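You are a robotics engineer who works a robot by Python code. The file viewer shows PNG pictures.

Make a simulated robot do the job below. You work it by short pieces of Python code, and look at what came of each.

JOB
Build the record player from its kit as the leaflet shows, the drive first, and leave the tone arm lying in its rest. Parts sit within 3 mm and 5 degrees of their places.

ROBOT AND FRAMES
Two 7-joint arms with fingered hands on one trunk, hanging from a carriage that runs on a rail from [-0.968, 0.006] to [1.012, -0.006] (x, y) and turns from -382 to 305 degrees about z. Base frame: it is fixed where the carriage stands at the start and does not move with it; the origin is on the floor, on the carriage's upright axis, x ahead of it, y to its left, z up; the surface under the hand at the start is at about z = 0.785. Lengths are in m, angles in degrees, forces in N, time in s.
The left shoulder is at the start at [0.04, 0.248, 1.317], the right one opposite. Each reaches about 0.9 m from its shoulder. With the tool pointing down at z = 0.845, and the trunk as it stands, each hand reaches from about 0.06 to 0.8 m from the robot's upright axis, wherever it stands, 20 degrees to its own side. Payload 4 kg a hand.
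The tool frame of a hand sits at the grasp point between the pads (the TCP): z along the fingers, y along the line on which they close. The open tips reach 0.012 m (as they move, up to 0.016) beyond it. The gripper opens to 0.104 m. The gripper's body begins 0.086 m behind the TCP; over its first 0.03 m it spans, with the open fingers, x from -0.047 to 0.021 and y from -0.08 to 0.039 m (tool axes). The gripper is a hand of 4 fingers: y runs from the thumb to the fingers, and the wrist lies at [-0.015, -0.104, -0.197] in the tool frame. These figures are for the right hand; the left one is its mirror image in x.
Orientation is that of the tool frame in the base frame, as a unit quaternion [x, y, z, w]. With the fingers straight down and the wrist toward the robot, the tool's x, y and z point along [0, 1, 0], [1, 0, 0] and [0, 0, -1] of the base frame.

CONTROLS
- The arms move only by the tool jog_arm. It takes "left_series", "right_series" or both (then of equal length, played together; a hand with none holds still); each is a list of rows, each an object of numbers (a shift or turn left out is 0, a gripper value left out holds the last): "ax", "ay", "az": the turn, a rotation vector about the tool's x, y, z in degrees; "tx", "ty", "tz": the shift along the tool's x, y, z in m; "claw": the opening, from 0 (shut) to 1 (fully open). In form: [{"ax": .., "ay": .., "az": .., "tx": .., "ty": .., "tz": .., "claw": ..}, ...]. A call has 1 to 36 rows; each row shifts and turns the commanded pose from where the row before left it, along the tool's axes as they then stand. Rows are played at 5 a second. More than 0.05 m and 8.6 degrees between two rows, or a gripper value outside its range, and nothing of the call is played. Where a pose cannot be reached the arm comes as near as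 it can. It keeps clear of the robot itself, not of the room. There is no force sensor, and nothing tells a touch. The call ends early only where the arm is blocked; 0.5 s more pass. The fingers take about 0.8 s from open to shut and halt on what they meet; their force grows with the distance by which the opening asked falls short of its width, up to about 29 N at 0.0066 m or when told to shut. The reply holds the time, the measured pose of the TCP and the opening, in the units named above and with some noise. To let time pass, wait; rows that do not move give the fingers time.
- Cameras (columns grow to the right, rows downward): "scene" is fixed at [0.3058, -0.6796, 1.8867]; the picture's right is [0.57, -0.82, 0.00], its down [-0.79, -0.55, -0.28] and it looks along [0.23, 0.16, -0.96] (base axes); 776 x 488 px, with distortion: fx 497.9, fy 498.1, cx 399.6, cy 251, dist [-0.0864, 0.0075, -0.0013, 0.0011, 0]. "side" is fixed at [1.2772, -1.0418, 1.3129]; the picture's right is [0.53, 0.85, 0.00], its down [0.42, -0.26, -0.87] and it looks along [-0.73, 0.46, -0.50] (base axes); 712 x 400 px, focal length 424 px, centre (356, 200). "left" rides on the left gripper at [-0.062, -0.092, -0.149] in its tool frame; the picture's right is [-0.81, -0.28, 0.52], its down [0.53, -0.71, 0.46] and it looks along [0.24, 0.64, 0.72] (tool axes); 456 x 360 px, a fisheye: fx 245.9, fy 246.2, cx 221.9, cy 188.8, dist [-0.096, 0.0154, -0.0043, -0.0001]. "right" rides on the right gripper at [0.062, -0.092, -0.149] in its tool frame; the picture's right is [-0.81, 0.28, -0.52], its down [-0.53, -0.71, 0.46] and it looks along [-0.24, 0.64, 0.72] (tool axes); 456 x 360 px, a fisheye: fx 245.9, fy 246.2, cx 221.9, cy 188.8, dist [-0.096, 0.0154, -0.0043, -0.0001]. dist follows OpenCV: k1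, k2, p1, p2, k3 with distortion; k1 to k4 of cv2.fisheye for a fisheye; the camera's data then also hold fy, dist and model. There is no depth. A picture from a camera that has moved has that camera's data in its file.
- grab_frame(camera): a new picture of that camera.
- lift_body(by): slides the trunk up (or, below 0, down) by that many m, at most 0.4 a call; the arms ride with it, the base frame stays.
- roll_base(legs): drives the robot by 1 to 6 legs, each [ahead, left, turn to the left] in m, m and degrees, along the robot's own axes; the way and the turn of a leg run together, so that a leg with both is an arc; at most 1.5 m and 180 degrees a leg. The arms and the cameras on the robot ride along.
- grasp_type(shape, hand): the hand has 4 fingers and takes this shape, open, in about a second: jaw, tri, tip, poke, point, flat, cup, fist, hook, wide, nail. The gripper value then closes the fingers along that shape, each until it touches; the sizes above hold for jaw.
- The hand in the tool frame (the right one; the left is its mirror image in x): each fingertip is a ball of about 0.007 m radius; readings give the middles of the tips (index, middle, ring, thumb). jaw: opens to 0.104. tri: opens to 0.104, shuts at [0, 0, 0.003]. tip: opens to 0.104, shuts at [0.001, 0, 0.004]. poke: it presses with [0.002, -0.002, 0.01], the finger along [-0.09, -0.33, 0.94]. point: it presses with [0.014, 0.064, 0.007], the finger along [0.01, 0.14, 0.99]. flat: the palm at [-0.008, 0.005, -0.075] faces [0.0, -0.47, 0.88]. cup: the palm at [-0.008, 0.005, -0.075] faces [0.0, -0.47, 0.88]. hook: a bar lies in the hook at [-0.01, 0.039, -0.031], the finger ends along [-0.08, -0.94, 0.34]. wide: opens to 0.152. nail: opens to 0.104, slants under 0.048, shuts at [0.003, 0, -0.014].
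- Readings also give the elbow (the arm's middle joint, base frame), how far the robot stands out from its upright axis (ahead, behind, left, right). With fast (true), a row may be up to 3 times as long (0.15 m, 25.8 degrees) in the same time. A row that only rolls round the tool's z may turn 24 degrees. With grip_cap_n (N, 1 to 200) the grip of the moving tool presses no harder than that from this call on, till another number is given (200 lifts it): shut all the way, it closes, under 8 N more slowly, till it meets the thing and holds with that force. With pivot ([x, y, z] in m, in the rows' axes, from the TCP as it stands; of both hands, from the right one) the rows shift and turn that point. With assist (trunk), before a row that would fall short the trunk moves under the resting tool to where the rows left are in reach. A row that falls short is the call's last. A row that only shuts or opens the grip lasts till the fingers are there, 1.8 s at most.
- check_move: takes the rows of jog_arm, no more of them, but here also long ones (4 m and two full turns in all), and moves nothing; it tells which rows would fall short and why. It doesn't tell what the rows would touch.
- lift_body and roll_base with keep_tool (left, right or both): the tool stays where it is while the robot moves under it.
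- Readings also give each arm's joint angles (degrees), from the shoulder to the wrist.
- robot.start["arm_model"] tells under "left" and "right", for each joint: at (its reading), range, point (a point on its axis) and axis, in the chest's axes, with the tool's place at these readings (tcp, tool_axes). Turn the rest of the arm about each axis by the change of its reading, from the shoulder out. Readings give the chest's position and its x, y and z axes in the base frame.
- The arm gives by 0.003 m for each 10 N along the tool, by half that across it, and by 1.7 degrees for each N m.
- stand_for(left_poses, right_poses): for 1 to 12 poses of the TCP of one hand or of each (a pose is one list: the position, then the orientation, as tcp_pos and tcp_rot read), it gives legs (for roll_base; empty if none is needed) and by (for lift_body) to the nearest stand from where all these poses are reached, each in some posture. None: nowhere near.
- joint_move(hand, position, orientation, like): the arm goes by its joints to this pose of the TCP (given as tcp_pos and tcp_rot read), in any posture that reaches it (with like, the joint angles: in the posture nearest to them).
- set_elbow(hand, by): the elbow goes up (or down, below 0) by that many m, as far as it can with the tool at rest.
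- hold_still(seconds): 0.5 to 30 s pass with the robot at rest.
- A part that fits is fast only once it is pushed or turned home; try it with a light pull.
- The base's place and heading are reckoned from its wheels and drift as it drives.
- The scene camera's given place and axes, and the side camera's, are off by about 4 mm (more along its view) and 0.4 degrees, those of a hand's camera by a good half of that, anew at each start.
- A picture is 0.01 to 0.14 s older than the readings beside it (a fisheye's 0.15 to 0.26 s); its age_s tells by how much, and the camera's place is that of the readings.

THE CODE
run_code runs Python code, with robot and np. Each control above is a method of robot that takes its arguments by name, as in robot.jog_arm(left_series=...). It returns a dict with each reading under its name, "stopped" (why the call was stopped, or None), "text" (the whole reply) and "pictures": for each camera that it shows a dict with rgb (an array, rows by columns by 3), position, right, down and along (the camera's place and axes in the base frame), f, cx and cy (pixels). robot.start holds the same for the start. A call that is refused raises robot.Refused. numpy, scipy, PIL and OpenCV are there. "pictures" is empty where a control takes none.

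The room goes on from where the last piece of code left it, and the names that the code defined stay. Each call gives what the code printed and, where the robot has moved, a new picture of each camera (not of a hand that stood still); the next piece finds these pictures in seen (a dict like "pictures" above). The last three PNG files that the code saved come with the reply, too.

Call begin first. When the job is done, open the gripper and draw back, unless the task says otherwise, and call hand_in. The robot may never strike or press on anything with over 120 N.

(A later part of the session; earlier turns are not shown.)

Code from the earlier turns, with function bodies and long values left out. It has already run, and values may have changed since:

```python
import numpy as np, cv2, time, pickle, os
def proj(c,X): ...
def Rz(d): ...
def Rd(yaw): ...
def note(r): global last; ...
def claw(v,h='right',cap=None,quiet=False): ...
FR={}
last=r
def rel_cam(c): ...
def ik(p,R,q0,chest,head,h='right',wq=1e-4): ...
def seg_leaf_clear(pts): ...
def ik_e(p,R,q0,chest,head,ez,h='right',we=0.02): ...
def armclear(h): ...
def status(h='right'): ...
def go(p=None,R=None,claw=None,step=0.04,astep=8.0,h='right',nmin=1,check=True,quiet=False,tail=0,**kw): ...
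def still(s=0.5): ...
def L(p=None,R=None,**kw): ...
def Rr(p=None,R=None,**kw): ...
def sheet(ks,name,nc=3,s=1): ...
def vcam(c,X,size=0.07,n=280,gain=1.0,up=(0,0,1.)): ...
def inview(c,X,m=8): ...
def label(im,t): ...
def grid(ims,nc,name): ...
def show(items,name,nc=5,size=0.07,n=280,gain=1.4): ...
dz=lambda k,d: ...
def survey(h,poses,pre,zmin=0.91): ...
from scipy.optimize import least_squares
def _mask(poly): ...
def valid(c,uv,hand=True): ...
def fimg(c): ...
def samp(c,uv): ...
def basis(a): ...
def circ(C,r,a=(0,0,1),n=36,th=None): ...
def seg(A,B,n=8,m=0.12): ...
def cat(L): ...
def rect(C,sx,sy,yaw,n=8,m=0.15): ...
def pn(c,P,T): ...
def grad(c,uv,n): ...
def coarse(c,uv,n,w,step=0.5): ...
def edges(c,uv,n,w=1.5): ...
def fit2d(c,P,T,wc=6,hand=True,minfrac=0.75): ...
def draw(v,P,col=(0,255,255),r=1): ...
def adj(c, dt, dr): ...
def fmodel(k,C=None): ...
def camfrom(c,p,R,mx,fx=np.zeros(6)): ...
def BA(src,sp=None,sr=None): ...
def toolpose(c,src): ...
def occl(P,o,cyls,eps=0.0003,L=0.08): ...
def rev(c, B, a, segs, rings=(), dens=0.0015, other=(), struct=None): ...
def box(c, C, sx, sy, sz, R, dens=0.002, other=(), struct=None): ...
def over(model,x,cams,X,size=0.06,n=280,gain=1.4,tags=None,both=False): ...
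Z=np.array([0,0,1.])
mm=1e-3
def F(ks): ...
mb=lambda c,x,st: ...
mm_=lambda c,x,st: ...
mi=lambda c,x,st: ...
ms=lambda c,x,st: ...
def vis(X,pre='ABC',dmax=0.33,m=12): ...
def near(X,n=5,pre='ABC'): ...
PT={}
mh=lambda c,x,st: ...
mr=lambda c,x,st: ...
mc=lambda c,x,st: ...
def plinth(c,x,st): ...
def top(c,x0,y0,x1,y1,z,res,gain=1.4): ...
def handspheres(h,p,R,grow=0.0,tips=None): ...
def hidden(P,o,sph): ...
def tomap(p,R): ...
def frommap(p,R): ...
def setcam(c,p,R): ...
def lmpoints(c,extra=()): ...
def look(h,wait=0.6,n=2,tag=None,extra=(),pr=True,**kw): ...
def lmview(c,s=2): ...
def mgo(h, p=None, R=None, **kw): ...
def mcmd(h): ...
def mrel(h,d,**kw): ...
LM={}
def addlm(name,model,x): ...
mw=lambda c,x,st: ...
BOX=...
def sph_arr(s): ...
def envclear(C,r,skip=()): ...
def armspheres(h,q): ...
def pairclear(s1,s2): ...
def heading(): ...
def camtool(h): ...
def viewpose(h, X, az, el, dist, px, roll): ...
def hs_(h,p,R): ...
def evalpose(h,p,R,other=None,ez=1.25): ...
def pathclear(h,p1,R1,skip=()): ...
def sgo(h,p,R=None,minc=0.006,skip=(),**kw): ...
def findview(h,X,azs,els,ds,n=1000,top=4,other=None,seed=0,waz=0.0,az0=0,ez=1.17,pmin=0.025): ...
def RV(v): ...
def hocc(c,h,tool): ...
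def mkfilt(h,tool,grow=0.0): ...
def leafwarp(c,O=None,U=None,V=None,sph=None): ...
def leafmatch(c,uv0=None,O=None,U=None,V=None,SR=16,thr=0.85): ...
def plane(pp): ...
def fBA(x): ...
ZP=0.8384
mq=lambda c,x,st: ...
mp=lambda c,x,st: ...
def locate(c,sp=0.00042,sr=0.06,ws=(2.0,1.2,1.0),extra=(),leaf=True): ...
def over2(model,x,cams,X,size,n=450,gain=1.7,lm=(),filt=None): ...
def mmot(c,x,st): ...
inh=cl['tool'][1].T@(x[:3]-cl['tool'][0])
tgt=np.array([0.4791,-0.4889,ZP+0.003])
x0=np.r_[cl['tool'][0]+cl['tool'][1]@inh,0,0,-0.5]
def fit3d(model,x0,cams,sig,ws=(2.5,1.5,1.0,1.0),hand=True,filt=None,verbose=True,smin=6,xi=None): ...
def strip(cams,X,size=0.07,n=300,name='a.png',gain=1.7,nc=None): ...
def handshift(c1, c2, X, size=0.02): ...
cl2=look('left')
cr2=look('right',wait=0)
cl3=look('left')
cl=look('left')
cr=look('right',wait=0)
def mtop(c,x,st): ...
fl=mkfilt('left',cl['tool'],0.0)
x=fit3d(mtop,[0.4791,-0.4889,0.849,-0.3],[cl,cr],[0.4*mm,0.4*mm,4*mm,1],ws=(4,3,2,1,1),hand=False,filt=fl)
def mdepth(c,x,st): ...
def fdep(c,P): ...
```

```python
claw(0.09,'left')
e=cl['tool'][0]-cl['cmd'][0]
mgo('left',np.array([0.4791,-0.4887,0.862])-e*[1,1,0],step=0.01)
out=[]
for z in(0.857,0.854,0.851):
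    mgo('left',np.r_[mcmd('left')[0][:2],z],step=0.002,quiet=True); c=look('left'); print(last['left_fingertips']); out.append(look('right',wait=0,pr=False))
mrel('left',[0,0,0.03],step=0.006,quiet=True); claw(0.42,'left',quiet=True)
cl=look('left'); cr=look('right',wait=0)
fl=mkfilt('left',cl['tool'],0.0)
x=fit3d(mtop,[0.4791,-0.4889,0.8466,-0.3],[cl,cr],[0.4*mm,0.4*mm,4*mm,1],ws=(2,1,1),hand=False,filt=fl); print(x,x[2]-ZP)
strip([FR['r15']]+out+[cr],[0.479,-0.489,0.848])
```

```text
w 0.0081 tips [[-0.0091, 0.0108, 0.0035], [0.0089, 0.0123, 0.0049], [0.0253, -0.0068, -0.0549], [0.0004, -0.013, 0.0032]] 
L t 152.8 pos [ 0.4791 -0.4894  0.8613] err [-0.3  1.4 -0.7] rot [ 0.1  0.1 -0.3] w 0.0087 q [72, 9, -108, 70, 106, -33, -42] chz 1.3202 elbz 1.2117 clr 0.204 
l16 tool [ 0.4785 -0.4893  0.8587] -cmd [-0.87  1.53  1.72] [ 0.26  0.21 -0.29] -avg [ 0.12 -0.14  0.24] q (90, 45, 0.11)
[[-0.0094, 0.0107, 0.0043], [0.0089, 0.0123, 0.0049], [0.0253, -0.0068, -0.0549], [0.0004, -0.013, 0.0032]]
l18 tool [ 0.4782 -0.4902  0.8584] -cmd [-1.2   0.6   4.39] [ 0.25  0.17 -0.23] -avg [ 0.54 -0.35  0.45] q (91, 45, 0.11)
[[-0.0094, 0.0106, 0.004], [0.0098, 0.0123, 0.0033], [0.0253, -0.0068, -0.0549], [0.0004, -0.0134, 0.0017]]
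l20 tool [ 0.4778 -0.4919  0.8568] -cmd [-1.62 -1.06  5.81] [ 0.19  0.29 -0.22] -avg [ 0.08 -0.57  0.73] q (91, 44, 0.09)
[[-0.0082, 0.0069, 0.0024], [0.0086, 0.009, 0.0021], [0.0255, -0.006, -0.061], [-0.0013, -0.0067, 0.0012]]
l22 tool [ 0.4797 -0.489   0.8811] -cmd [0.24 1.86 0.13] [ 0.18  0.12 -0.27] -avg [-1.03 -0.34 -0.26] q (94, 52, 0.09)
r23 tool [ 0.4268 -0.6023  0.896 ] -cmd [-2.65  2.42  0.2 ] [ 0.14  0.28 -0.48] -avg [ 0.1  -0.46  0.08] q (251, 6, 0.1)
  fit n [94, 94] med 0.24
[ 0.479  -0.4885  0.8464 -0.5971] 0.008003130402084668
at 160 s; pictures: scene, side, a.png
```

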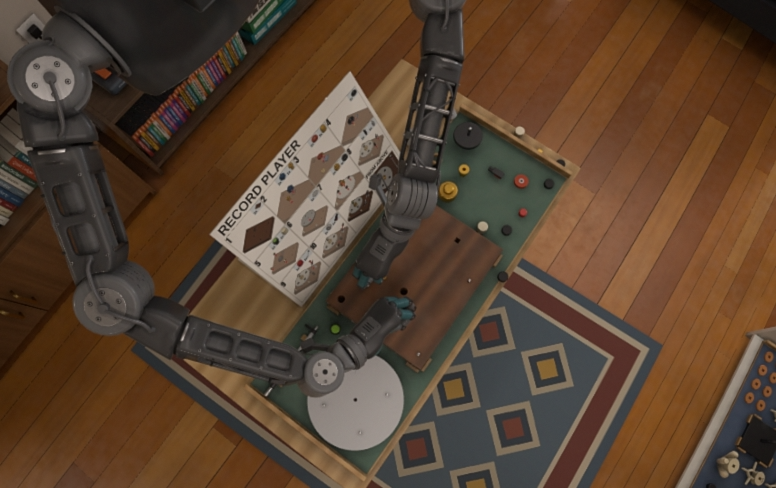

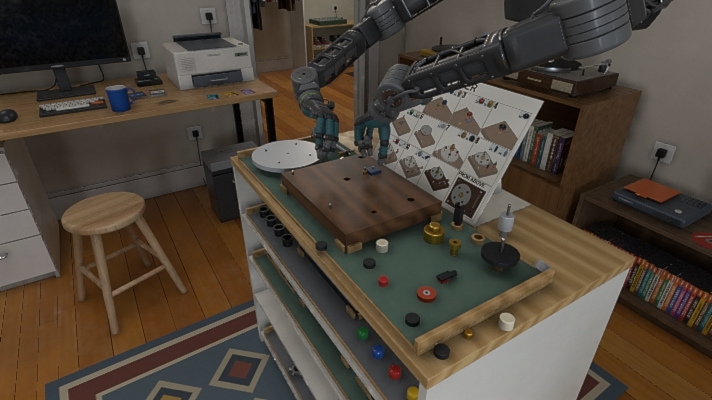

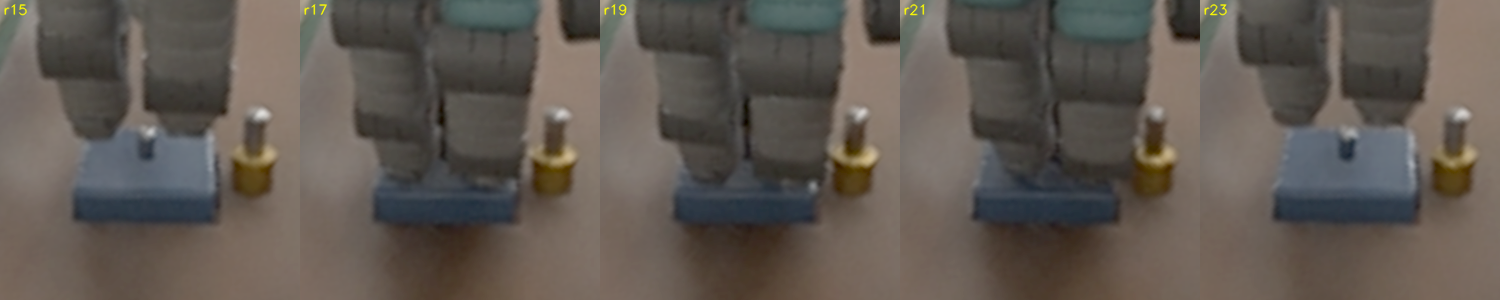

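```python
PT['motor_in']=x.copy(); LM.pop('mhole'); addlm('motor',mtop,x); addlm('post',mp,PT['post'])
lib8=r'''
def servo(h,p,tol=0.0004,n=3,axes=(1,1,1),step=0.004,pr=False,**kw):
    for i in range(n):
        c=look(h,pr=pr,**kw); e=(np.asarray(p)-c['tool'][0])*axes
        if np.abs(e).max()<tol: break
        if np.abs(e).max()>0.008: raise RuntimeError('servo error %s'%e)
        if i<n-1: mrel(h,e,step=step,quiet=True,check=False)
    print(c['tag'],'servo err',np.round(-e*1e3,2),c['q']); return c
def pick(h,name,p,R,opening,cap=10,above=0.03,lift=0.03,zsafe=0.92):
    p=np.array(p,float); a=-R[:,2]
    if mcmd(h)[0][2]<zsafe: mgo(h,np.r_[mcmd(h)[0][:2],zsafe],quiet=True)
    mgo(h,np.r_[(p+above*a)[:2],zsafe],R,claw=opening/0.104,quiet=True)
    mgo(h,p+above*a,step=0.02,quiet=True)
    c=look(h,pr=False); e=c['tool'][0]-c['cmd'][0]
    mgo(h,p-e+0.001*a,step=0.008,quiet=True); c0=servo(h,p)
    LM.pop(name,None); claw(0,h,cap=cap); c1=look(h,pr=False)
    mrel(h,[0,0,lift],step=0.006); c2=look(h,pr=False)
    print('w',last[h+'_width'],last[h+'_fingertips'])
    return c0,c1,c2
def revm(segs,rings=(),dens=0.0012):
    def m(c,x,st): return rev(c,x[:3],RV([x[3],x[4],0])@Z,segs,rings,dens=dens,struct=st)
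    return m
def tilt(a): return np.degrees([-np.arcsin(a[1]),np.arcsin(a[0])])
def measure(h,model,inh,cams=None,sp=0.0012,st=2.0,size=0.06,zc=0.01,lm=(),name='a.png',grow=-0.0015,ws=(2.5,1.5,1,1),wait=0.6,n=340,extra=None):
    # inh=(point, axis) in the tool frame. returns x (map), new inh, cams
    oh='left' if h=='right' else 'right'
    if cams is None:
        p,R=mcmd(h); ex=[(p+R@inh[0]+zc*Z,0.022)] if extra is None else extra
        cams=[look(h,wait=wait,extra=ex,pr=False),look(oh,wait=0,extra=ex,pr=False)]
    p,R=cams[0]['tool']; a=R@inh[1]; x0=np.r_[p+R@inh[0],tilt(a)]; fl=mkfilt(h,(p,R),grow)
    x=fit3d(model,x0,cams,[sp]*3+[st]*2,hand=False,filt=fl,ws=ws)
    new=(R.T@(x[:3]-p),R.T@RV([x[3],x[4],0])@Z)
    print(cams[0]['tag'],'part',x[:3],'tilt',x[3:].round(1),'in hand',(new[0]*1e3).round(1),'tool-cmd',((p-cams[0]['cmd'][0])*1e3).round(1),[c['q'] for c in cams if 'q' in c])
    if name: grid(over2(model,x,cams,x[:3]+zc*Z,size,n=n,lm=lm,filt=fl),2*len(cams),name)
    return x,new,cams
def correct(h,x,tgt,dotilt=True,step=0.004,gain=1.0):
    p,R=mcmd(h); Q=RV([-x[3]*gain,-x[4]*gain,0]) if dotilt else np.eye(3)
    return mgo(h,np.asarray(tgt)+Q@(p-x[:3]),Q@R,step=step,quiet=True)
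def inhand(c,B,a=Z): p,R=c['tool']; return R.T@(np.asarray(B)-p),R.T@np.asarray(a)
'''
open('lib8.py','w').write(lib8); exec(lib8)
cs=pick('left','bearing',[*PT['bearing'][:2],0.8243],Rd(-90),0.038)
Mb=revm([(0,0.020,0.0076),(0.020,0.0296,0.012)],[(0.0296,0.0041)])
inh=inhand(cs[0],PT['bearing'][:3]-0.0296*Z)
strip(cs,lambda c:c['tool'][0]-0.012*Z,0.07)
```

```text
l27 servo err [-0.65  0.08 -0.27] (656, 1, 0.08)
w 0.0166 tips [[-0.0092, 0.0114, 0.0039], [0.0081, 0.0133, 0.0039], [0.0251, -0.0071, -0.0596], [-0.0005, -0.0174, 0.0031]] 
L t 173.2 pos [ 0.8011 -0.512   0.8547] err [-0.9  0.6  0.5] rot [ 0.3  0.  -0.1] w 0.0165 q [69, 52, -108, 108, 22, -54, 89] chz 1.3151 elbz 1.2305 clr 0.154 
w 0.0165 [[-0.0092, 0.0114, 0.0039], [0.0081, 0.0133, 0.0039], [0.0258, -0.0046, -0.0652], [-0.0005, -0.0174, 0.0031]]
at 174 s; pictures: scene, left, side, a.png
```

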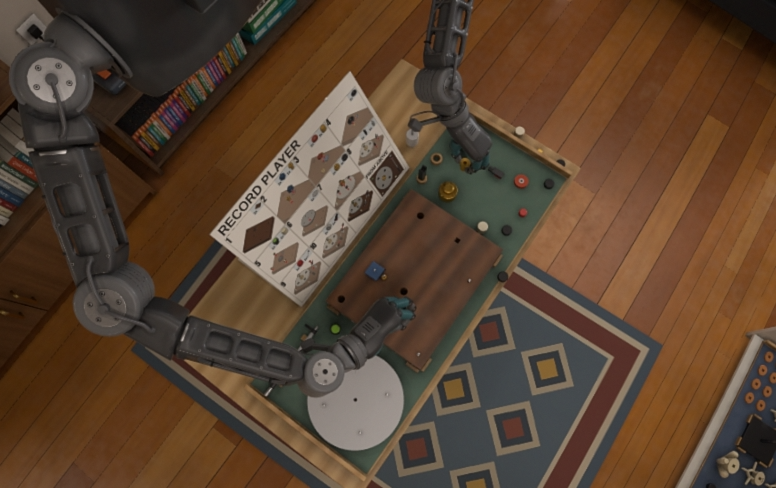

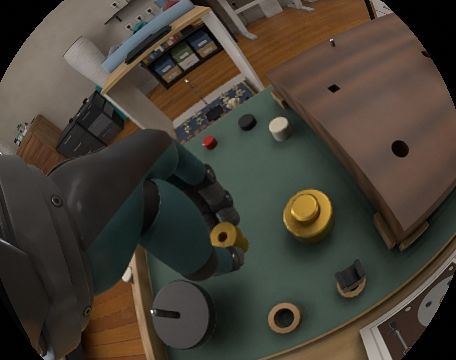

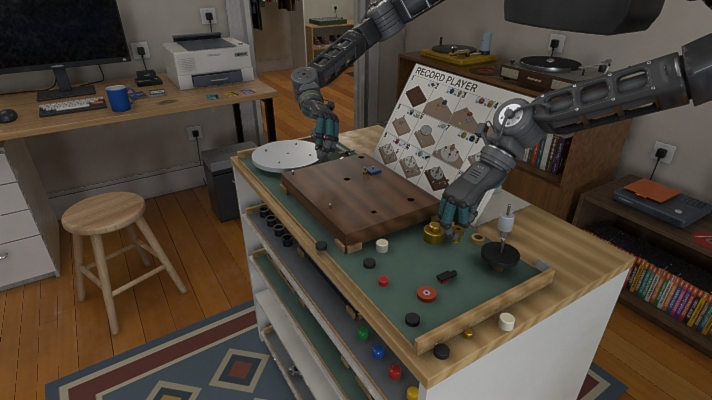

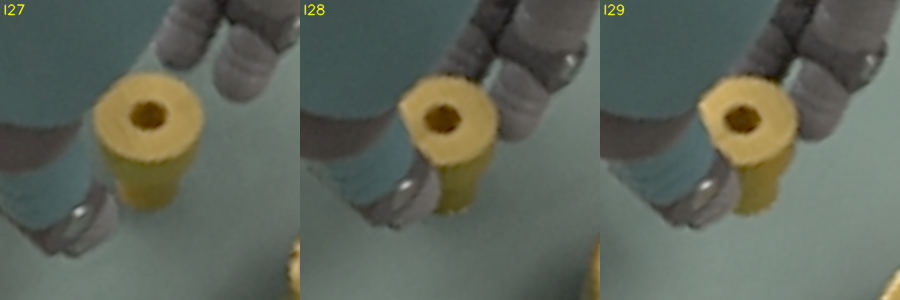

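```python
def futureother(h,p,R,ez=1.2):
    q,e=ik_e(*frommap(np.array(p),R),np.array(last[h+'_joint angles'],float),np.array(last['chest position']),heading(),ez,h,we=0.005)
    print('  future',np.round(q),round(e,4)); return handspheres(h,np.array(p),R)+armspheres(h,q)
HC=PT['hole_c'][:3].copy(); HC[2]=ZP
V=findview('right',HC+0.01*Z,(-35,15),(18,40),(0.16,0.27),n=2000,other=futureother('left',HC+0.015*Z,Rd(-105)),pmin=0.02)
print([pathclear('right',*v) for v in V])
```

```text
future [  71.    1. -108.   68.   37.  -53.   80.] 0.0
0 az -29 el 34 d 0.166 [65. 82.] -25 [ 0.3868 -0.6809  0.9095] env 0.036 pair 0.038 [ 52.  46. -83.  82. -46. -11.  75.] [ 0.14 -0.23  1.17]
1 az -3 el 20 d 0.219 [147.  90.] -42 [ 0.4167 -0.6757  0.9008] env 0.029 pair 0.027 [  53.   36.  -75.   53.  156.  -47. -156.] [ 0.18 -0.27  1.15]
2 az 6 el 36 d 0.165 [62. 83.] -16 [ 0.4619 -0.7188  0.893 ] env 0.028 pair 0.044 [  61.   26.  -85.   44.  158.  -37. -134.] [ 0.23 -0.31  1.17]
3 az -29 el 24 d 0.210 [169.  72.] -48 [ 0.3764 -0.6446  0.9015] env 0.027 pair 0.023 [ 49.  51. -79.  88.  12.  -5.  -8.] [ 0.11 -0.21  1.17]
[(np.float64(0.021), 'plinth', np.float64(0.297)), (np.float64(0.021), 'plinth', np.float64(0.297)), (np.float64(0.02), 'plinth', np.float64(0.297)), (np.float64(0.021), 'plinth', np.float64(0.297))]
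at 174 s; pictures: none, as the robot has not moved
```

```python
VC=V[1]; sgo('right',*VC)
mgo('left',np.r_[mcmd('left')[0][:2],0.92],quiet=True)
R=Rd(-105); p=HC+0.008*Z-R@inh[0]
sgo('left',np.r_[p[:2],0.92],R,quiet=True); mgo('left',p,step=0.015)
x,inh,cams=measure('left',Mb,inh,lm=['hole_c'],zc=0.012)
```

```text
R t 175.2 pos [ 0.4157 -0.6758  0.8989] err [-1.  -0.1 -1.9] rot [ 0.3  0.  -0.2] w 0.0103 q [46, 33, -58, 52, 139, -50, -149] chz 1.3151 elbz 1.1283 clr 0.154 
L t 179.4 pos [ 0.4776 -0.5631  0.8739] err [-0.6  2.1 -1.5] rot [0.  0.2 0.1] w 0.014 q [70, 2, -104, 71, 37, -56, 78] chz 1.3167 elbz 1.1985 clr 0.184 
  fit n [87, 119] med 0.2
l30 part [ 0.4784 -0.5631  0.8447] tilt [-0.7  2.8] in hand [ 0.5 -0.9 29.1] tool-cmd [-0.4  1.3 -1.6] [(445, 0, 0.12), (371, 0, 0.11)]
at 180 s; pictures: scene, right, left, side, a.png
```

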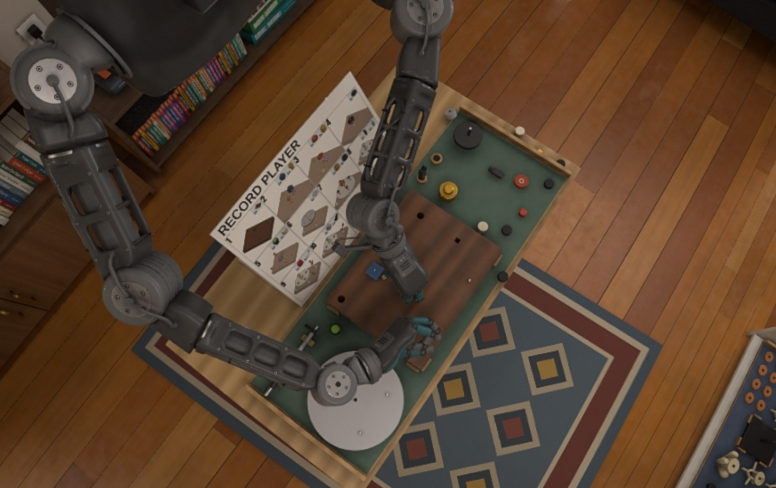

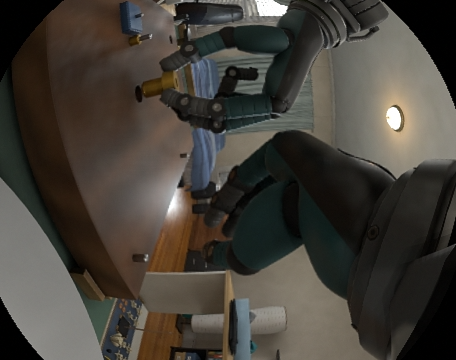

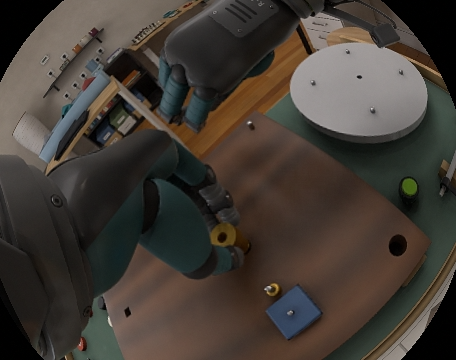

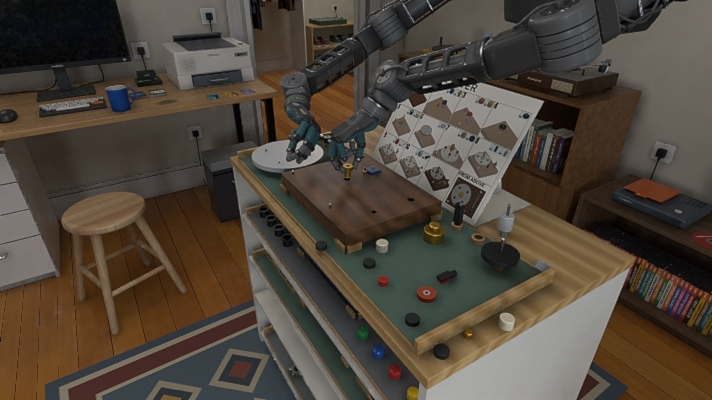

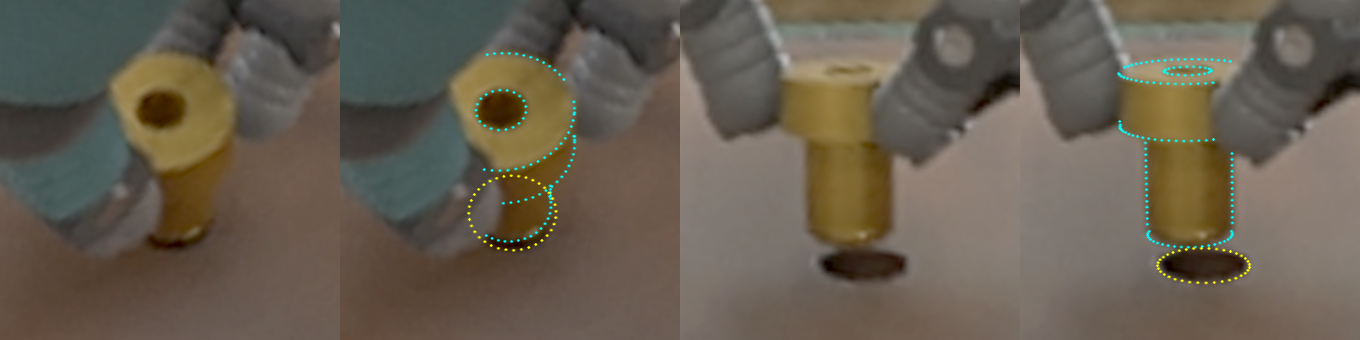

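```python
def align(h,model,inh,tgt,tol=0.0004,n=4,tolt=1.2,gain=0.8,**kw):
    nm=kw.pop('name','a.png')
    for i in range(n):
        x,inh,cams=measure(h,model,inh,name=nm,**kw)
        e=x[:3]-tgt
        if np.hypot(*e[:2])<tol and abs(e[2])<0.0012 and np.abs(x[3:]).max()<tolt: break
        if np.abs(e).max()>0.015: raise RuntimeError('too far')
        if i<n-1: correct(h,x,tgt,dotilt=np.abs(x[3:]).max()>tolt*0.7,gain=gain)
    print('   err mm',(e*1e3).round(2)); return x,inh,cams
correct('left',x,HC+0.002*Z,gain=0.6)
x,inh,cams=align('left',Mb,inh,HC+0.002*Z,lm=['hole_c'],zc=0.012)
if np.hypot(*(x[:2]-HC[:2]))<0.0006:
    mrel('left',[0,0,-0.008],step=0.002)
    Mb2=revm([(0.008,0.020,0.0076),(0.020,0.0296,0.012)],[(0.0296,0.0041)])
    x,inh2,cams2=measure('left',Mb2,inh,zc=0.015,name='b.png')
```

```text
fit n [78, 121] med 0.14
l32 part [ 0.4789 -0.5659  0.8418] tilt [-0.1  1.2] in hand [ 0.2 -1.  29. ] tool-cmd [-0.   0.9 -0.4] [(437, 0, 0.11), (382, 0, 0.11)]
  fit n [72, 115] med 0.16
l34 part [ 0.4788 -0.5657  0.84  ] tilt [ 0.8 -0.5] in hand [ 0.1 -1.2 29.1] tool-cmd [ 0.1  0.7 -0.7] [(436, 0, 0.1), (361, 0, 0.11)]
   err mm [ 0.02 -0.1  -0.38]
L t 183.4 pos [ 0.4761 -0.5672  0.8605] err [-0.8  0.5 -1.2] rot [-0.  -0.1 -0.3] w 0.0138 q [69, 0, -105, 66, 38, -56, 75] chz 1.3167 elbz 1.1928 clr 0.177 
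  fit n [67, 102] med 0.13
l36 part [ 0.4783 -0.5654  0.8329] tilt [-0.3 -0.3] in hand [-0.1 -1.  29.2] tool-cmd [-0.1  1.   0.3] [(411, 0, 0.1), (355, 0, 0.11)]
at 184 s; pictures: scene, left, side, a.png, b.png
```

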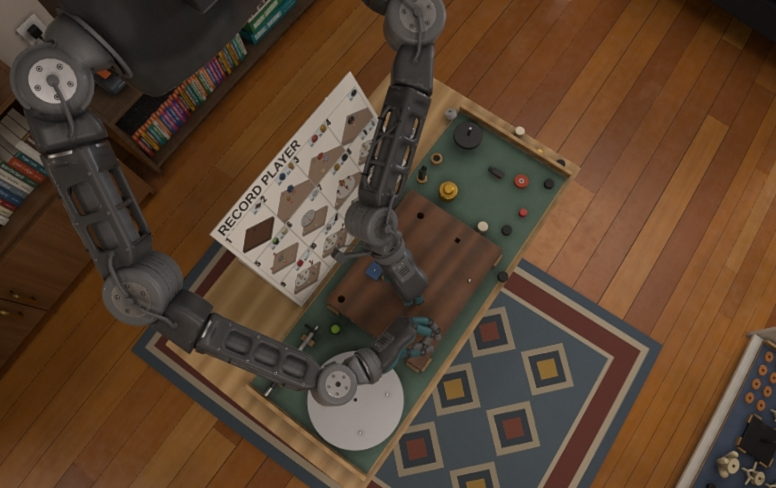

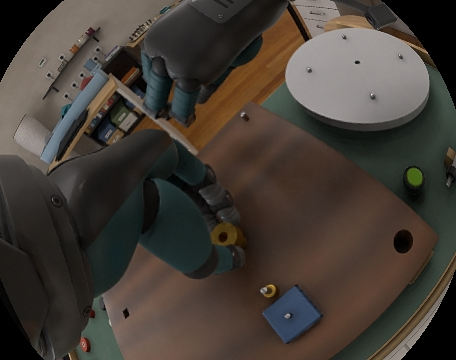

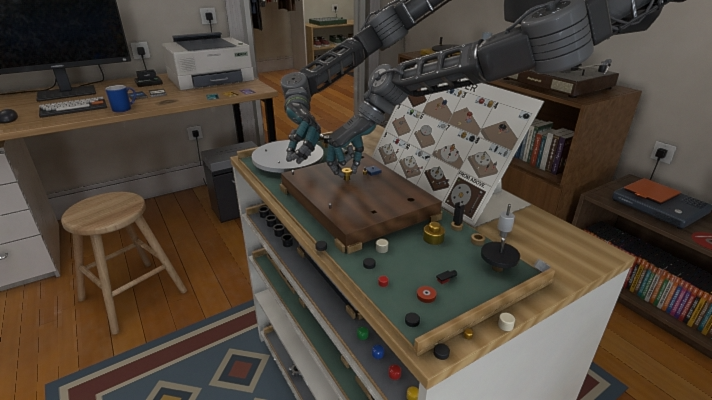

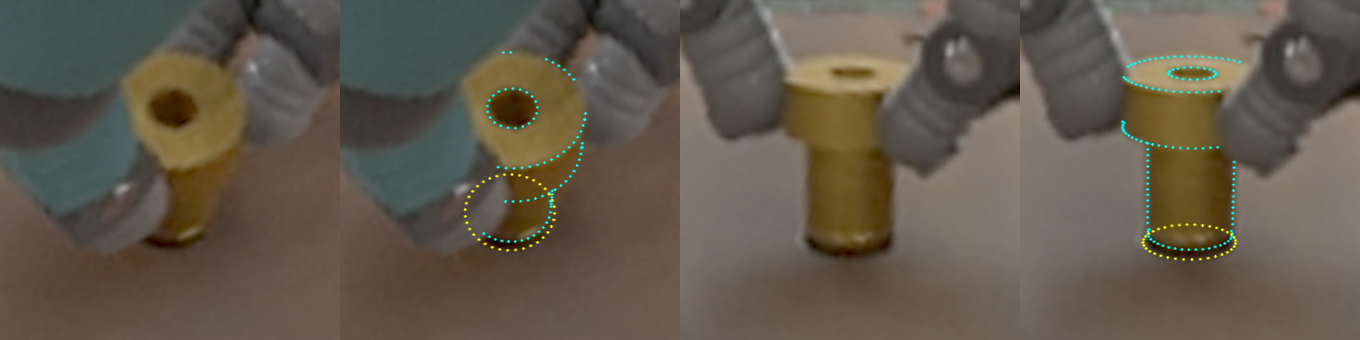

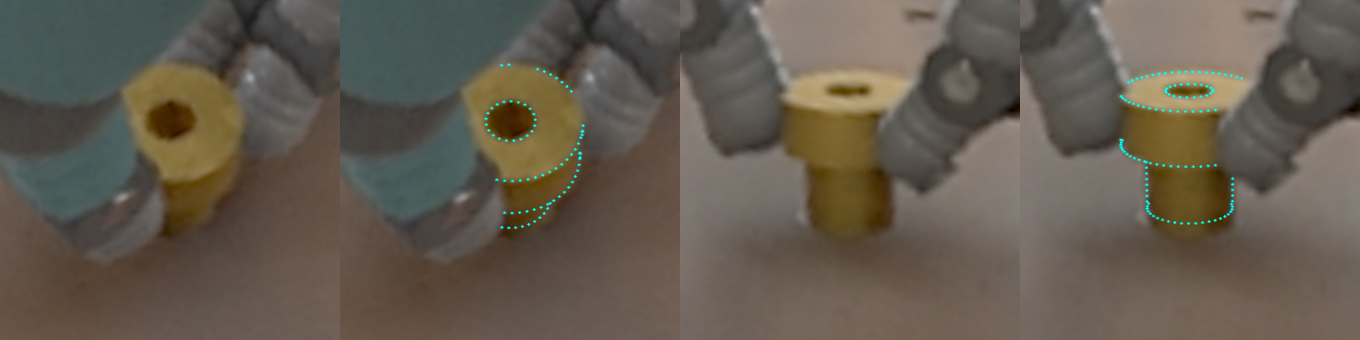

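```python
mrel('left',[0,0,-0.012],step=0.003)
r1=look('right')
claw(0.36,'left'); r2=look('right',pr=False)
mrel('left',[0,0,0.04],step=0.01,quiet=True)
Mf=revm([(0,0.0096,0.012)],[(0.0096,0.0041)])
def seated(model,B,cams,sp=(0.5,0.5,2),st=1.5,size=0.05,zc=0.005,name='a.png',h='left',n=300,ws=(2.5,1.5,1,1)):
    fl=mkfilt(h,[c for c in cams if c.get('cam')==h][0]['tool'] if any(c.get('cam')==h for c in cams) else mcmd(h),0)
    x=fit3d(model,np.r_[B,0,0],cams,[s*mm for s in sp]+[st]*2,hand=False,filt=fl,ws=ws,verbose=False)
    print('seated',x[:3],'d',((x[:3]-B)*1e3).round(2),'tilt',x[3:].round(1))
    if name: grid(over2(model,x,cams,x[:3]+zc*Z,size,n=n,filt=fl),2*len(cams),name)
    return x
cl=look('left'); cr=look('right',wait=0)
seated(Mf,HC,[cl,cr],name=None)
note(robot.grasp_type(shape='poke',hand='left')); print(last['left_fingertips'],last['left_width'])
r4=look('right',pr=False)
grid([vcam(c,HC+0.005*Z,0.06,300,1.7)['rgb'] for c in (r1,r2,cr)]+[vcam(r4,HC+0.06*Z,0.18,300,1.7)['rgb']],4,'a.png')
```

```text
L t 185.3 pos [ 0.476  -0.5669  0.8518] err [-0.9  0.8  2.1] rot [-0.2  0.2 -0.1] w 0.0151 q [68, -1, -105, 65, 37, -55, 75] chz 1.3168 elbz 1.1867 clr 0.171 
r38 tool [ 0.4158 -0.6751  0.8993] -cmd [-0.95  0.62 -1.53] [ 0.36  0.01 -0.36] -avg [0.95 0.7  0.11] q (366, 0, 0.12)
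w 0.0385 tips [[-0.0089, 0.0289, 0.0049], [0.0092, 0.0261, 0.0044], [0.0254, -0.0075, -0.0551], [-0.0005, -0.0271, 0.0027]] 
l40 tool [ 0.4768 -0.5663  0.8897] -cmd [-0.1   1.41  0.03] [ 0.01 -0.06 -0.04] -avg [ 0.1  -0.16  0.14] q (539, 0, 0.11)
r41 tool [ 0.4159 -0.6747  0.8993] -cmd [-0.83  1.01 -1.55] [ 0.35 -0.   -0.32] -avg [ 0.51 -0.22  0.4 ] q (431, 0, 0.11)
seated [ 0.4791 -0.5651  0.8392] d [0.37 0.48 0.77] tilt [-0.2 -0.4]
[[-0.0019, 0.0058, 0.0045], [0.0086, -0.0027, -0.0419], [0.0248, -0.0073, -0.0514], [-0.0099, 0.0014, -0.0393]] 0.0003
at 193 s; pictures: scene, left, side, a.png
```

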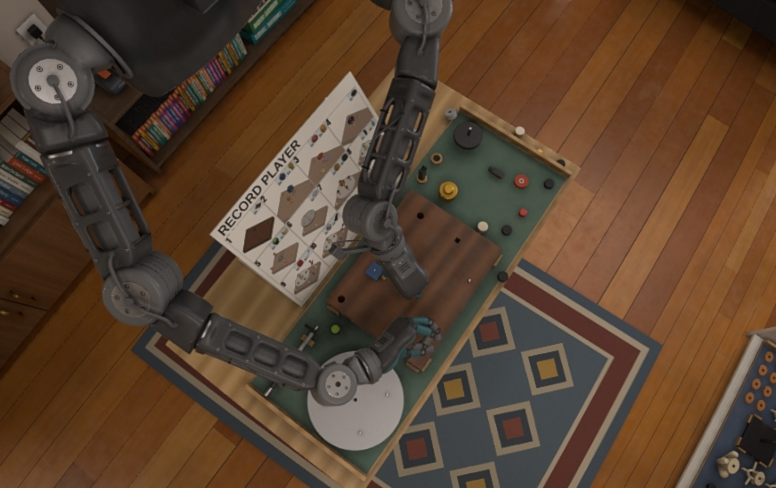

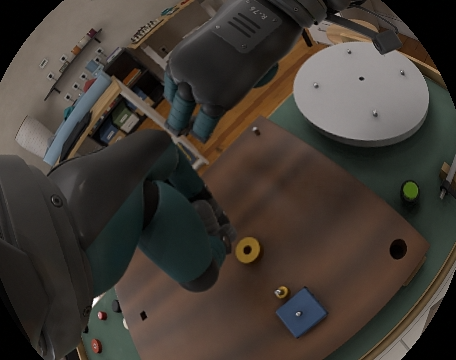

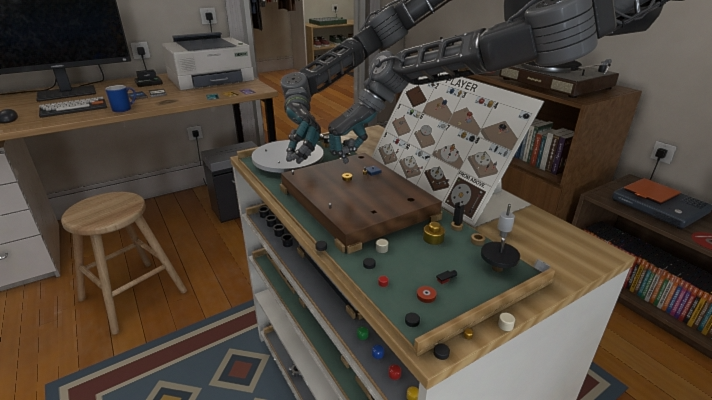

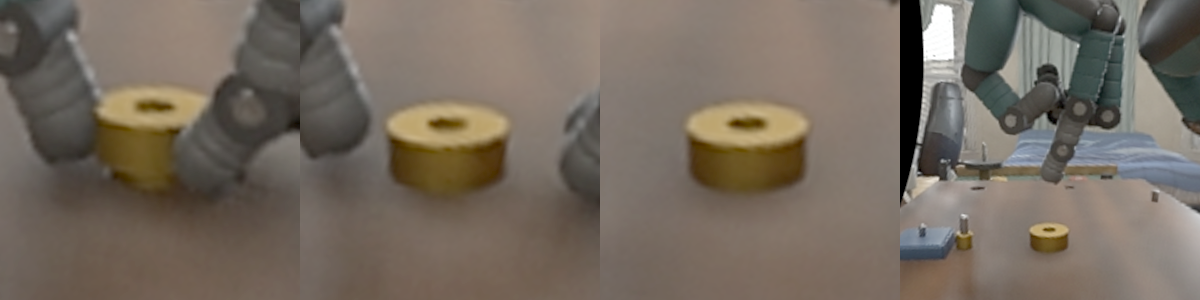

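```python
def poke(h,X,over=0.005,R=None,up=0.025,oh=None):
    # press on the point X of a top face with the index tip; hand must be in poke shape
    R=mcmd(h)[1] if R is None else R; tip=np.array([-0.002 if h=='left' else 0.002,0.0055,0.0045]); p=np.asarray(X)-R@(tip+[0,0,0.0072])
    mgo(h,p+up*Z,R,step=0.02,quiet=True); mgo(h,p+0.004*Z,step=0.008,quiet=True); c=look(h,pr=False); e=c['tool'][0]-c['cmd'][0]
    mgo(h,p-e+0.001*Z,step=0.003,quiet=True,check=False); mgo(h,p-e-over*Z,step=0.0015,quiet=True,check=False); c=look(h,pr=False)
    print('press: tool-p',((c['tool'][0]-p)*1e3).round(1),'give',((c['tool'][0]-c['cmd'][0]-e)*1e3).round(1),last[h+'_fingertips'][0])
    o=look(oh,wait=0,pr=False) if oh else None
    mrel(h,[0,0,0.006],step=0.003,quiet=True,check=False); mrel(h,[0,0,up],step=0.01,quiet=True); return o
o=poke('left',HC+0.009*Z,R=Rd(-105),oh='right',over=0.006)
cl=look('left'); cr2=look('right',wait=0)
xs_=seated(Mf,HC,[cl,cr2],name=None)
strip([cr,o,cr2],HC+0.008*Z,0.05)
```

```text
press: tool-p [-0.9 -3.5 -0.7] give [-0.9 -3.5  5.3] [-0.0028, -0.002, 0.0023]
l46 tool [ 0.4822 -0.5611  0.8829] -cmd [-0.14  1.35 -0.53] [ 0.21 -0.08 -0.01] -avg [ 0.74 -0.01  0.35] q (473, 0, 0.12)
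r47 tool [ 0.4159 -0.6747  0.8993] -cmd [-0.8   0.98 -1.54] [ 0.36 -0.   -0.35] -avg [ 0.3  -0.2   0.66] q (461, 0, 0.11)
seated [ 0.4788 -0.5655  0.8393] d [0.08 0.08 0.89] tilt [ 0.  -0.5]
at 200 s; pictures: scene, left, side, a.png
```

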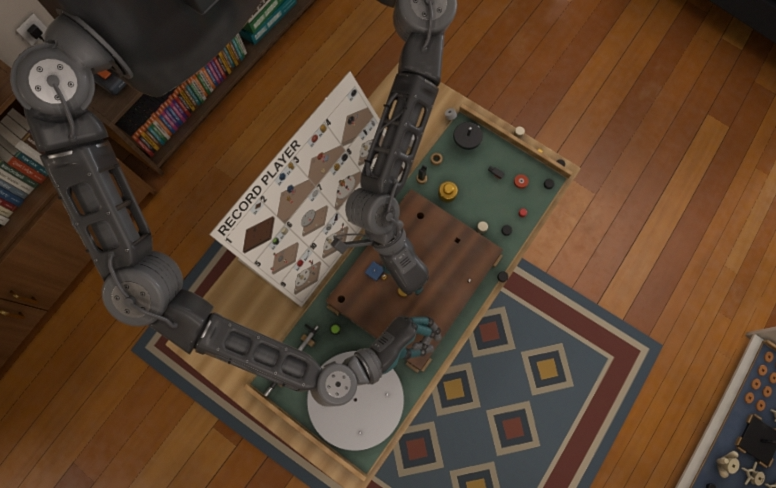

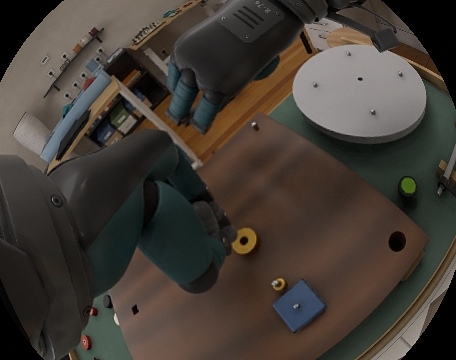

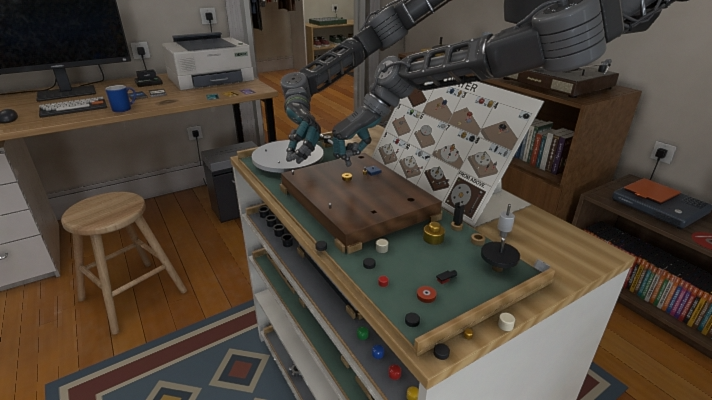

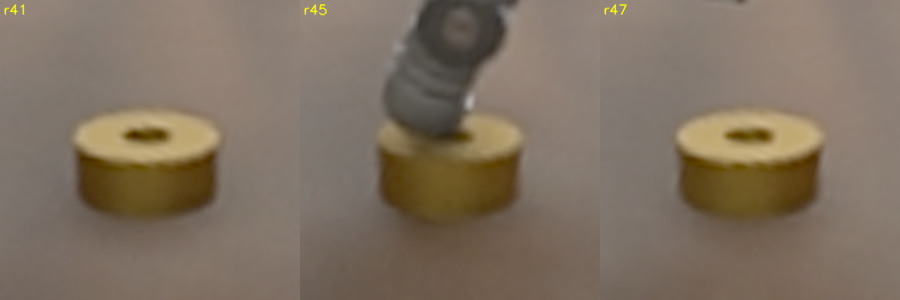

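```python
mrel('left',[0,0,0.01],quiet=True)
note(robot.grasp_type(shape='tri',hand='left')); claw(0.36,'left',quiet=True)
p=np.r_[HC[:2],ZP+0.0125]; mgo('left',p+0.01*Z+[0,-0.001,0],step=0.01,quiet=True); mgo('left',p+[0,-0.001,0],step=0.004,quiet=True)
claw(0,'left',cap=3); a=look('right',pr=False)
mrel('left',[0,0,0.005],step=0.0015); b=look('right',pr=False); print(last['left_fingertips'])
claw(0.36,'left',cap=10,quiet=True); mrel('left',[0,0,0.04],step=0.01,quiet=True)
cl=look('left'); cr2=look('right',wait=0)
xs_=seated(Mf,HC,[cl,cr2],name=None)
strip([a,b,cr2],HC+0.008*Z,0.05)
```

```text
w 0.025 tips [[-0.0093, 0.0189, 0.003], [0.0093, 0.0165, 0.0032], [0.0253, -0.0069, -0.0547], [0.0003, -0.0206, 0.0037]] 
L t 208.6 pos [ 0.4784 -0.5665  0.857 ] err [-0.3  0.1  1.1] rot [ 0.2 -0.1 -0.2] w 0.0158 q [68, 1, -104, 68, 36, -54, 78] chz 1.3147 elbz 1.1887 clr 0.173 
[[-0.0079, 0.0139, 0.0048], [0.0083, 0.0145, 0.0032], [0.0242, -0.0064, -0.06], [-0.001, -0.0153, 0.0026]]
l50 tool [ 0.4785 -0.5655  0.8954] -cmd [-0.22  1.08 -0.49] [ 0.2  -0.06 -0.  ] -avg [ 0.56 -0.22  0.14] q (542, 0, 0.11)
r51 tool [ 0.4159 -0.6748  0.8992] -cmd [-0.82  0.97 -1.64] [ 0.38 -0.01 -0.34] -avg [ 0.53 -0.17  0.75] q (437, 0, 0.11)
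seated [ 0.4788 -0.5655  0.8393] d [0.04 0.1  0.85] tilt [ 0.2 -0.4]
at 212 s; pictures: scene, left, side, a.png
```

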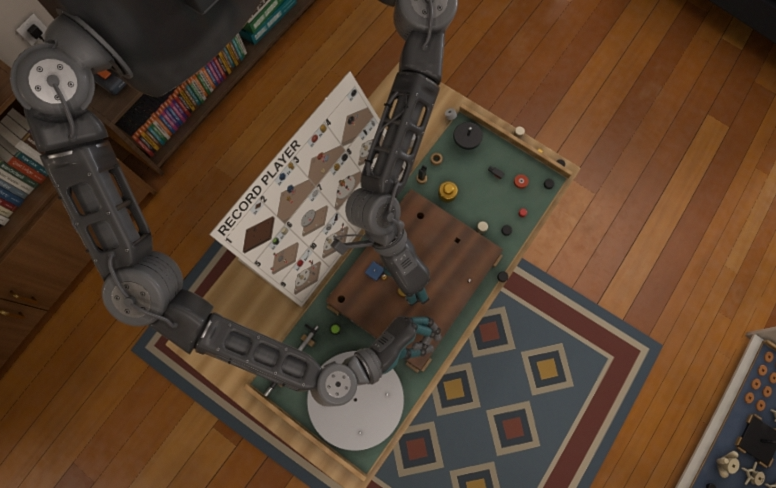

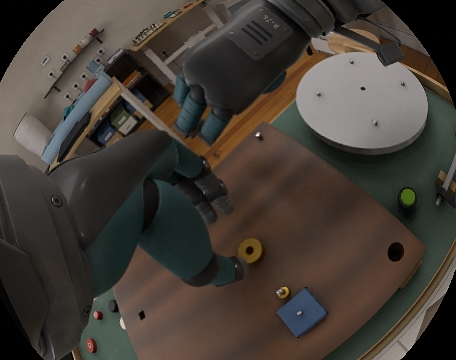

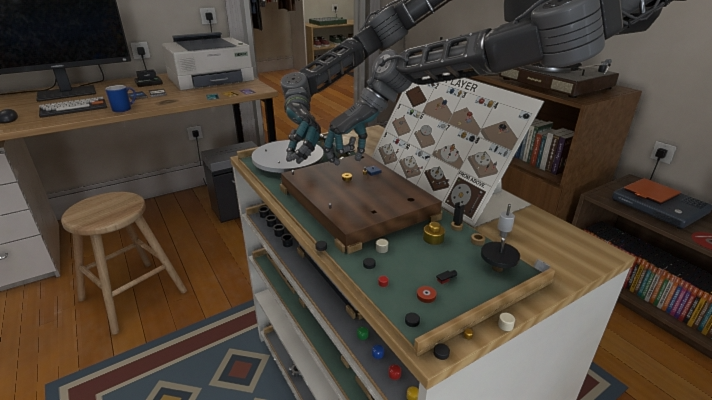

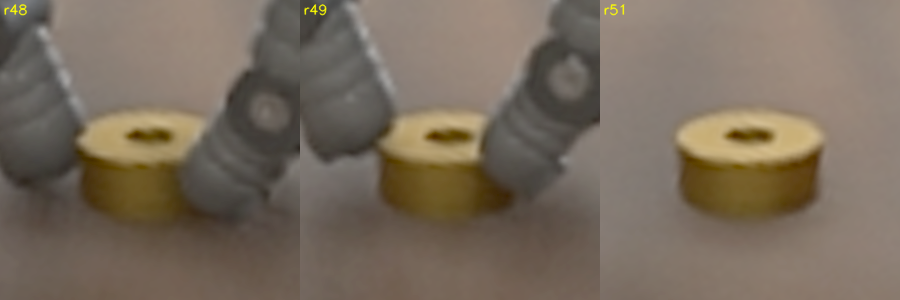

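```python
addlm('bearing_in',Mf,np.r_[xs_[:3],0,0]); LM.pop('hole_c')
BOX['plinth']=(0.36,0.69,-0.695,-0.437,0.86)
cs=pick('left','idler',[*(PT['idler'][:2]+[0,-0.0005]),0.8058],Rd(-90),0.046,cap=8)
Mi=revm([(0,0.0086,0.0166)],[(0.0086,0.0026),(0.0086,0.0065)])
inh=inhand(cs[0],PT['idler'][:3]-0.0086*Z)
x,inh,_=measure('left',Mi,inh,cams=[cs[2]],name=None,st=1.0)
strip(cs,lambda c:c['tool'][0]-0.006*Z,0.07)
```

```text
l55 servo err [ 0.2  -1.06  1.2 ] (340, 0, 0.09)
w 0.0382 tips [[-0.0097, 0.0264, 0.0036], [0.0087, 0.0235, 0.0039], [0.0251, -0.007, -0.0567], [0.0009, -0.029, 0.0037]] 
L t 223.8 pos [ 0.8651 -0.6352  0.8336] err [-0.8  2.  -0.5] rot [ 0.1  0.  -0.1] w 0.0249 q [70, 44, -106, 79, 39, -36, 70] chz 1.3143 elbz 1.2207 clr 0.269 
w 0.0246 [[-0.0093, 0.0171, 0.0044], [0.0097, 0.0175, 0.0038], [0.0252, -0.0044, -0.0656], [-0.0002, -0.0239, 0.0035]]
  fit n [97] med 0.24
l57 part [ 0.8664 -0.6347  0.8213] tilt [0.6 0.4] in hand [ 0.6 -1.9 13.1] tool-cmd [-0.2  0.5  0.3] [(366, 0, 0.08)]
at 224 s; pictures: scene, left, side, a.png
```

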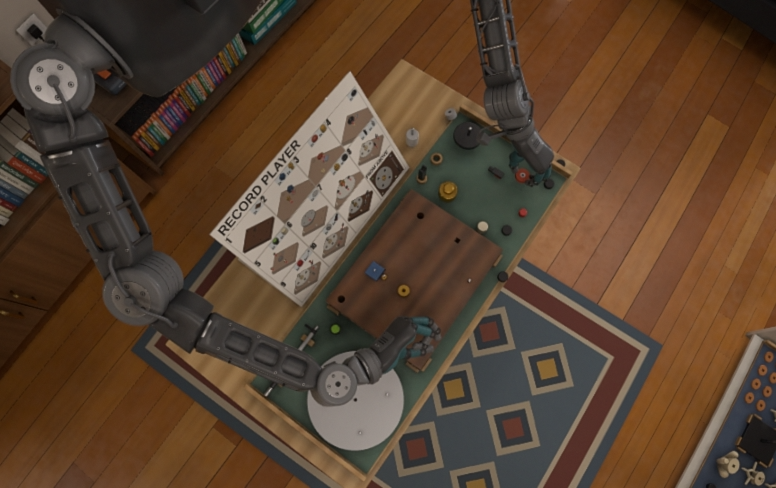

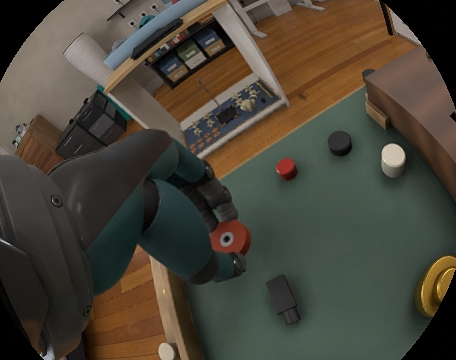

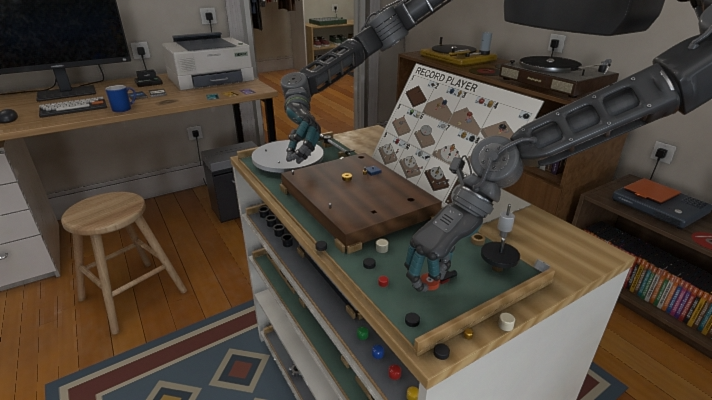

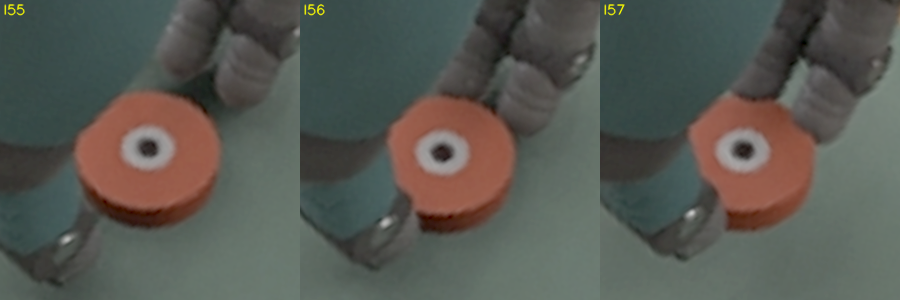

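```python
def shut(h,cap):
    claw(0,h,cap=cap,quiet=True); w=last[h+'_width']
    for i in range(6):
        still(0.5); w2=last[h+'_width']
        if abs(w2-w)<0.0007: break
        w=w2
    print('shut',w2,last[h+'_fingertips'])
def pick(h,name,p,R,opening,cap=10,above=0.03,lift=0.03,zsafe=0.92,floor=False):
    p=np.array(p,float); a=-R[:,2]
    if mcmd(h)[0][2]<zsafe: mgo(h,np.r_[mcmd(h)[0][:2],zsafe],quiet=True)
    sgo(h,np.r_[(p+above*a)[:2],zsafe],R,claw=opening/0.104,quiet=True)
    mgo(h,p+above*a,step=0.02,quiet=True)
    c=look(h,pr=False); e=c['tool'][0]-c['cmd'][0]
    mgo(h,p-e+0.003*a,step=0.008,quiet=True); c0=servo(h,p+0.003*a,tol=0.0006,n=2)
    mrel(h,p-c0['tool'][0]-(0.0007*a if floor else 0),step=0.002,quiet=True,check=False); c0=look(h)
    LM.pop(name,None); shut(h,cap); c1=look(h,pr=False,wait=0)
    mrel(h,[0,0,lift],step=0.006); c2=look(h,pr=False)
    print('w',last[h+'_width'],last[h+'_fingertips'])
    return c0,c1,c2
def carry(h,inh,tgt,R,zsafe=0.92,skip=()):
    p=np.asarray(tgt)-R@inh[0]
    if mcmd(h)[0][2]<zsafe: mgo(h,np.r_[mcmd(h)[0][:2],zsafe],quiet=True)
    sgo(h,np.r_[p[:2],zsafe],R,quiet=True,skip=skip); mgo(h,p,step=0.012)
sgo('right',VC[0]+[0.0,0.035,0.0],Rz(4)@VC[1])
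PO=np.r_[PT['post'][:2],ZP+0.0195]
carry('left',inh,PO+0.008*Z,Rd(-140))
x,inh,cams=align('left',Mi,inh,PO+0.002*Z,lm=['post'],zc=0.0,st=1.5)
```

```text
R t 225.1 pos [ 0.4153 -0.6397  0.8992] err [-1.4  1.  -1.6] rot [ 0.2 -0.1 -0. ] w 0.0108 q [41, 37, -54, 60, 135, -53, -148] chz 1.3172 elbz 1.1185 clr 0.166 
L t 230.0 pos [ 0.4782 -0.5132  0.8782] err [ 1.   0.8 -0.8] rot [ 0.2 -0.2 -0.2] w 0.0238 q [74, 10, -108, 82, 49, -37, 45] chz 1.3166 elbz 1.219 clr 0.189 
  fit n [94, 56] med 0.26
l58 part [ 0.4802 -0.5107  0.8672] tilt [ 0.3 -0.8] in hand [ 0.6 -2.9 11.8] tool-cmd [ 0.4  1.9 -0. ] [(203, 25, 0.11), (499, 0, 0.1)]
  fit n [97, 59] med 0.25
l60 part [ 0.4788 -0.5138  0.8597] tilt [0.8 0.2] in hand [ 0.5 -2.8 11.9] tool-cmd [ 0.3  1.3 -0.1] [(206, 23, 0.09), (465, 0, 0.1)]
  fit n [99, 57] med 0.24
l62 part [ 0.4789 -0.5124  0.8598] tilt [1.  0.4] in hand [ 0.4 -2.7 12. ] tool-cmd [ 0.3  2.1 -0.2] [(208, 23, 0.1), (471, 0, 0.1)]
  fit n [98, 53] med 0.22
l64 part [ 0.4794 -0.5136  0.8598] tilt [0.4 0. ] in hand [ 0.4 -2.8 11.9] tool-cmd [ 0.6  1.8 -0.4] [(200, 22, 0.11), (477, 0, 0.1)]
   err mm [ 0.36 -0.35 -0.12]
at 234 s; pictures: scene, right, left, side, a.png
```

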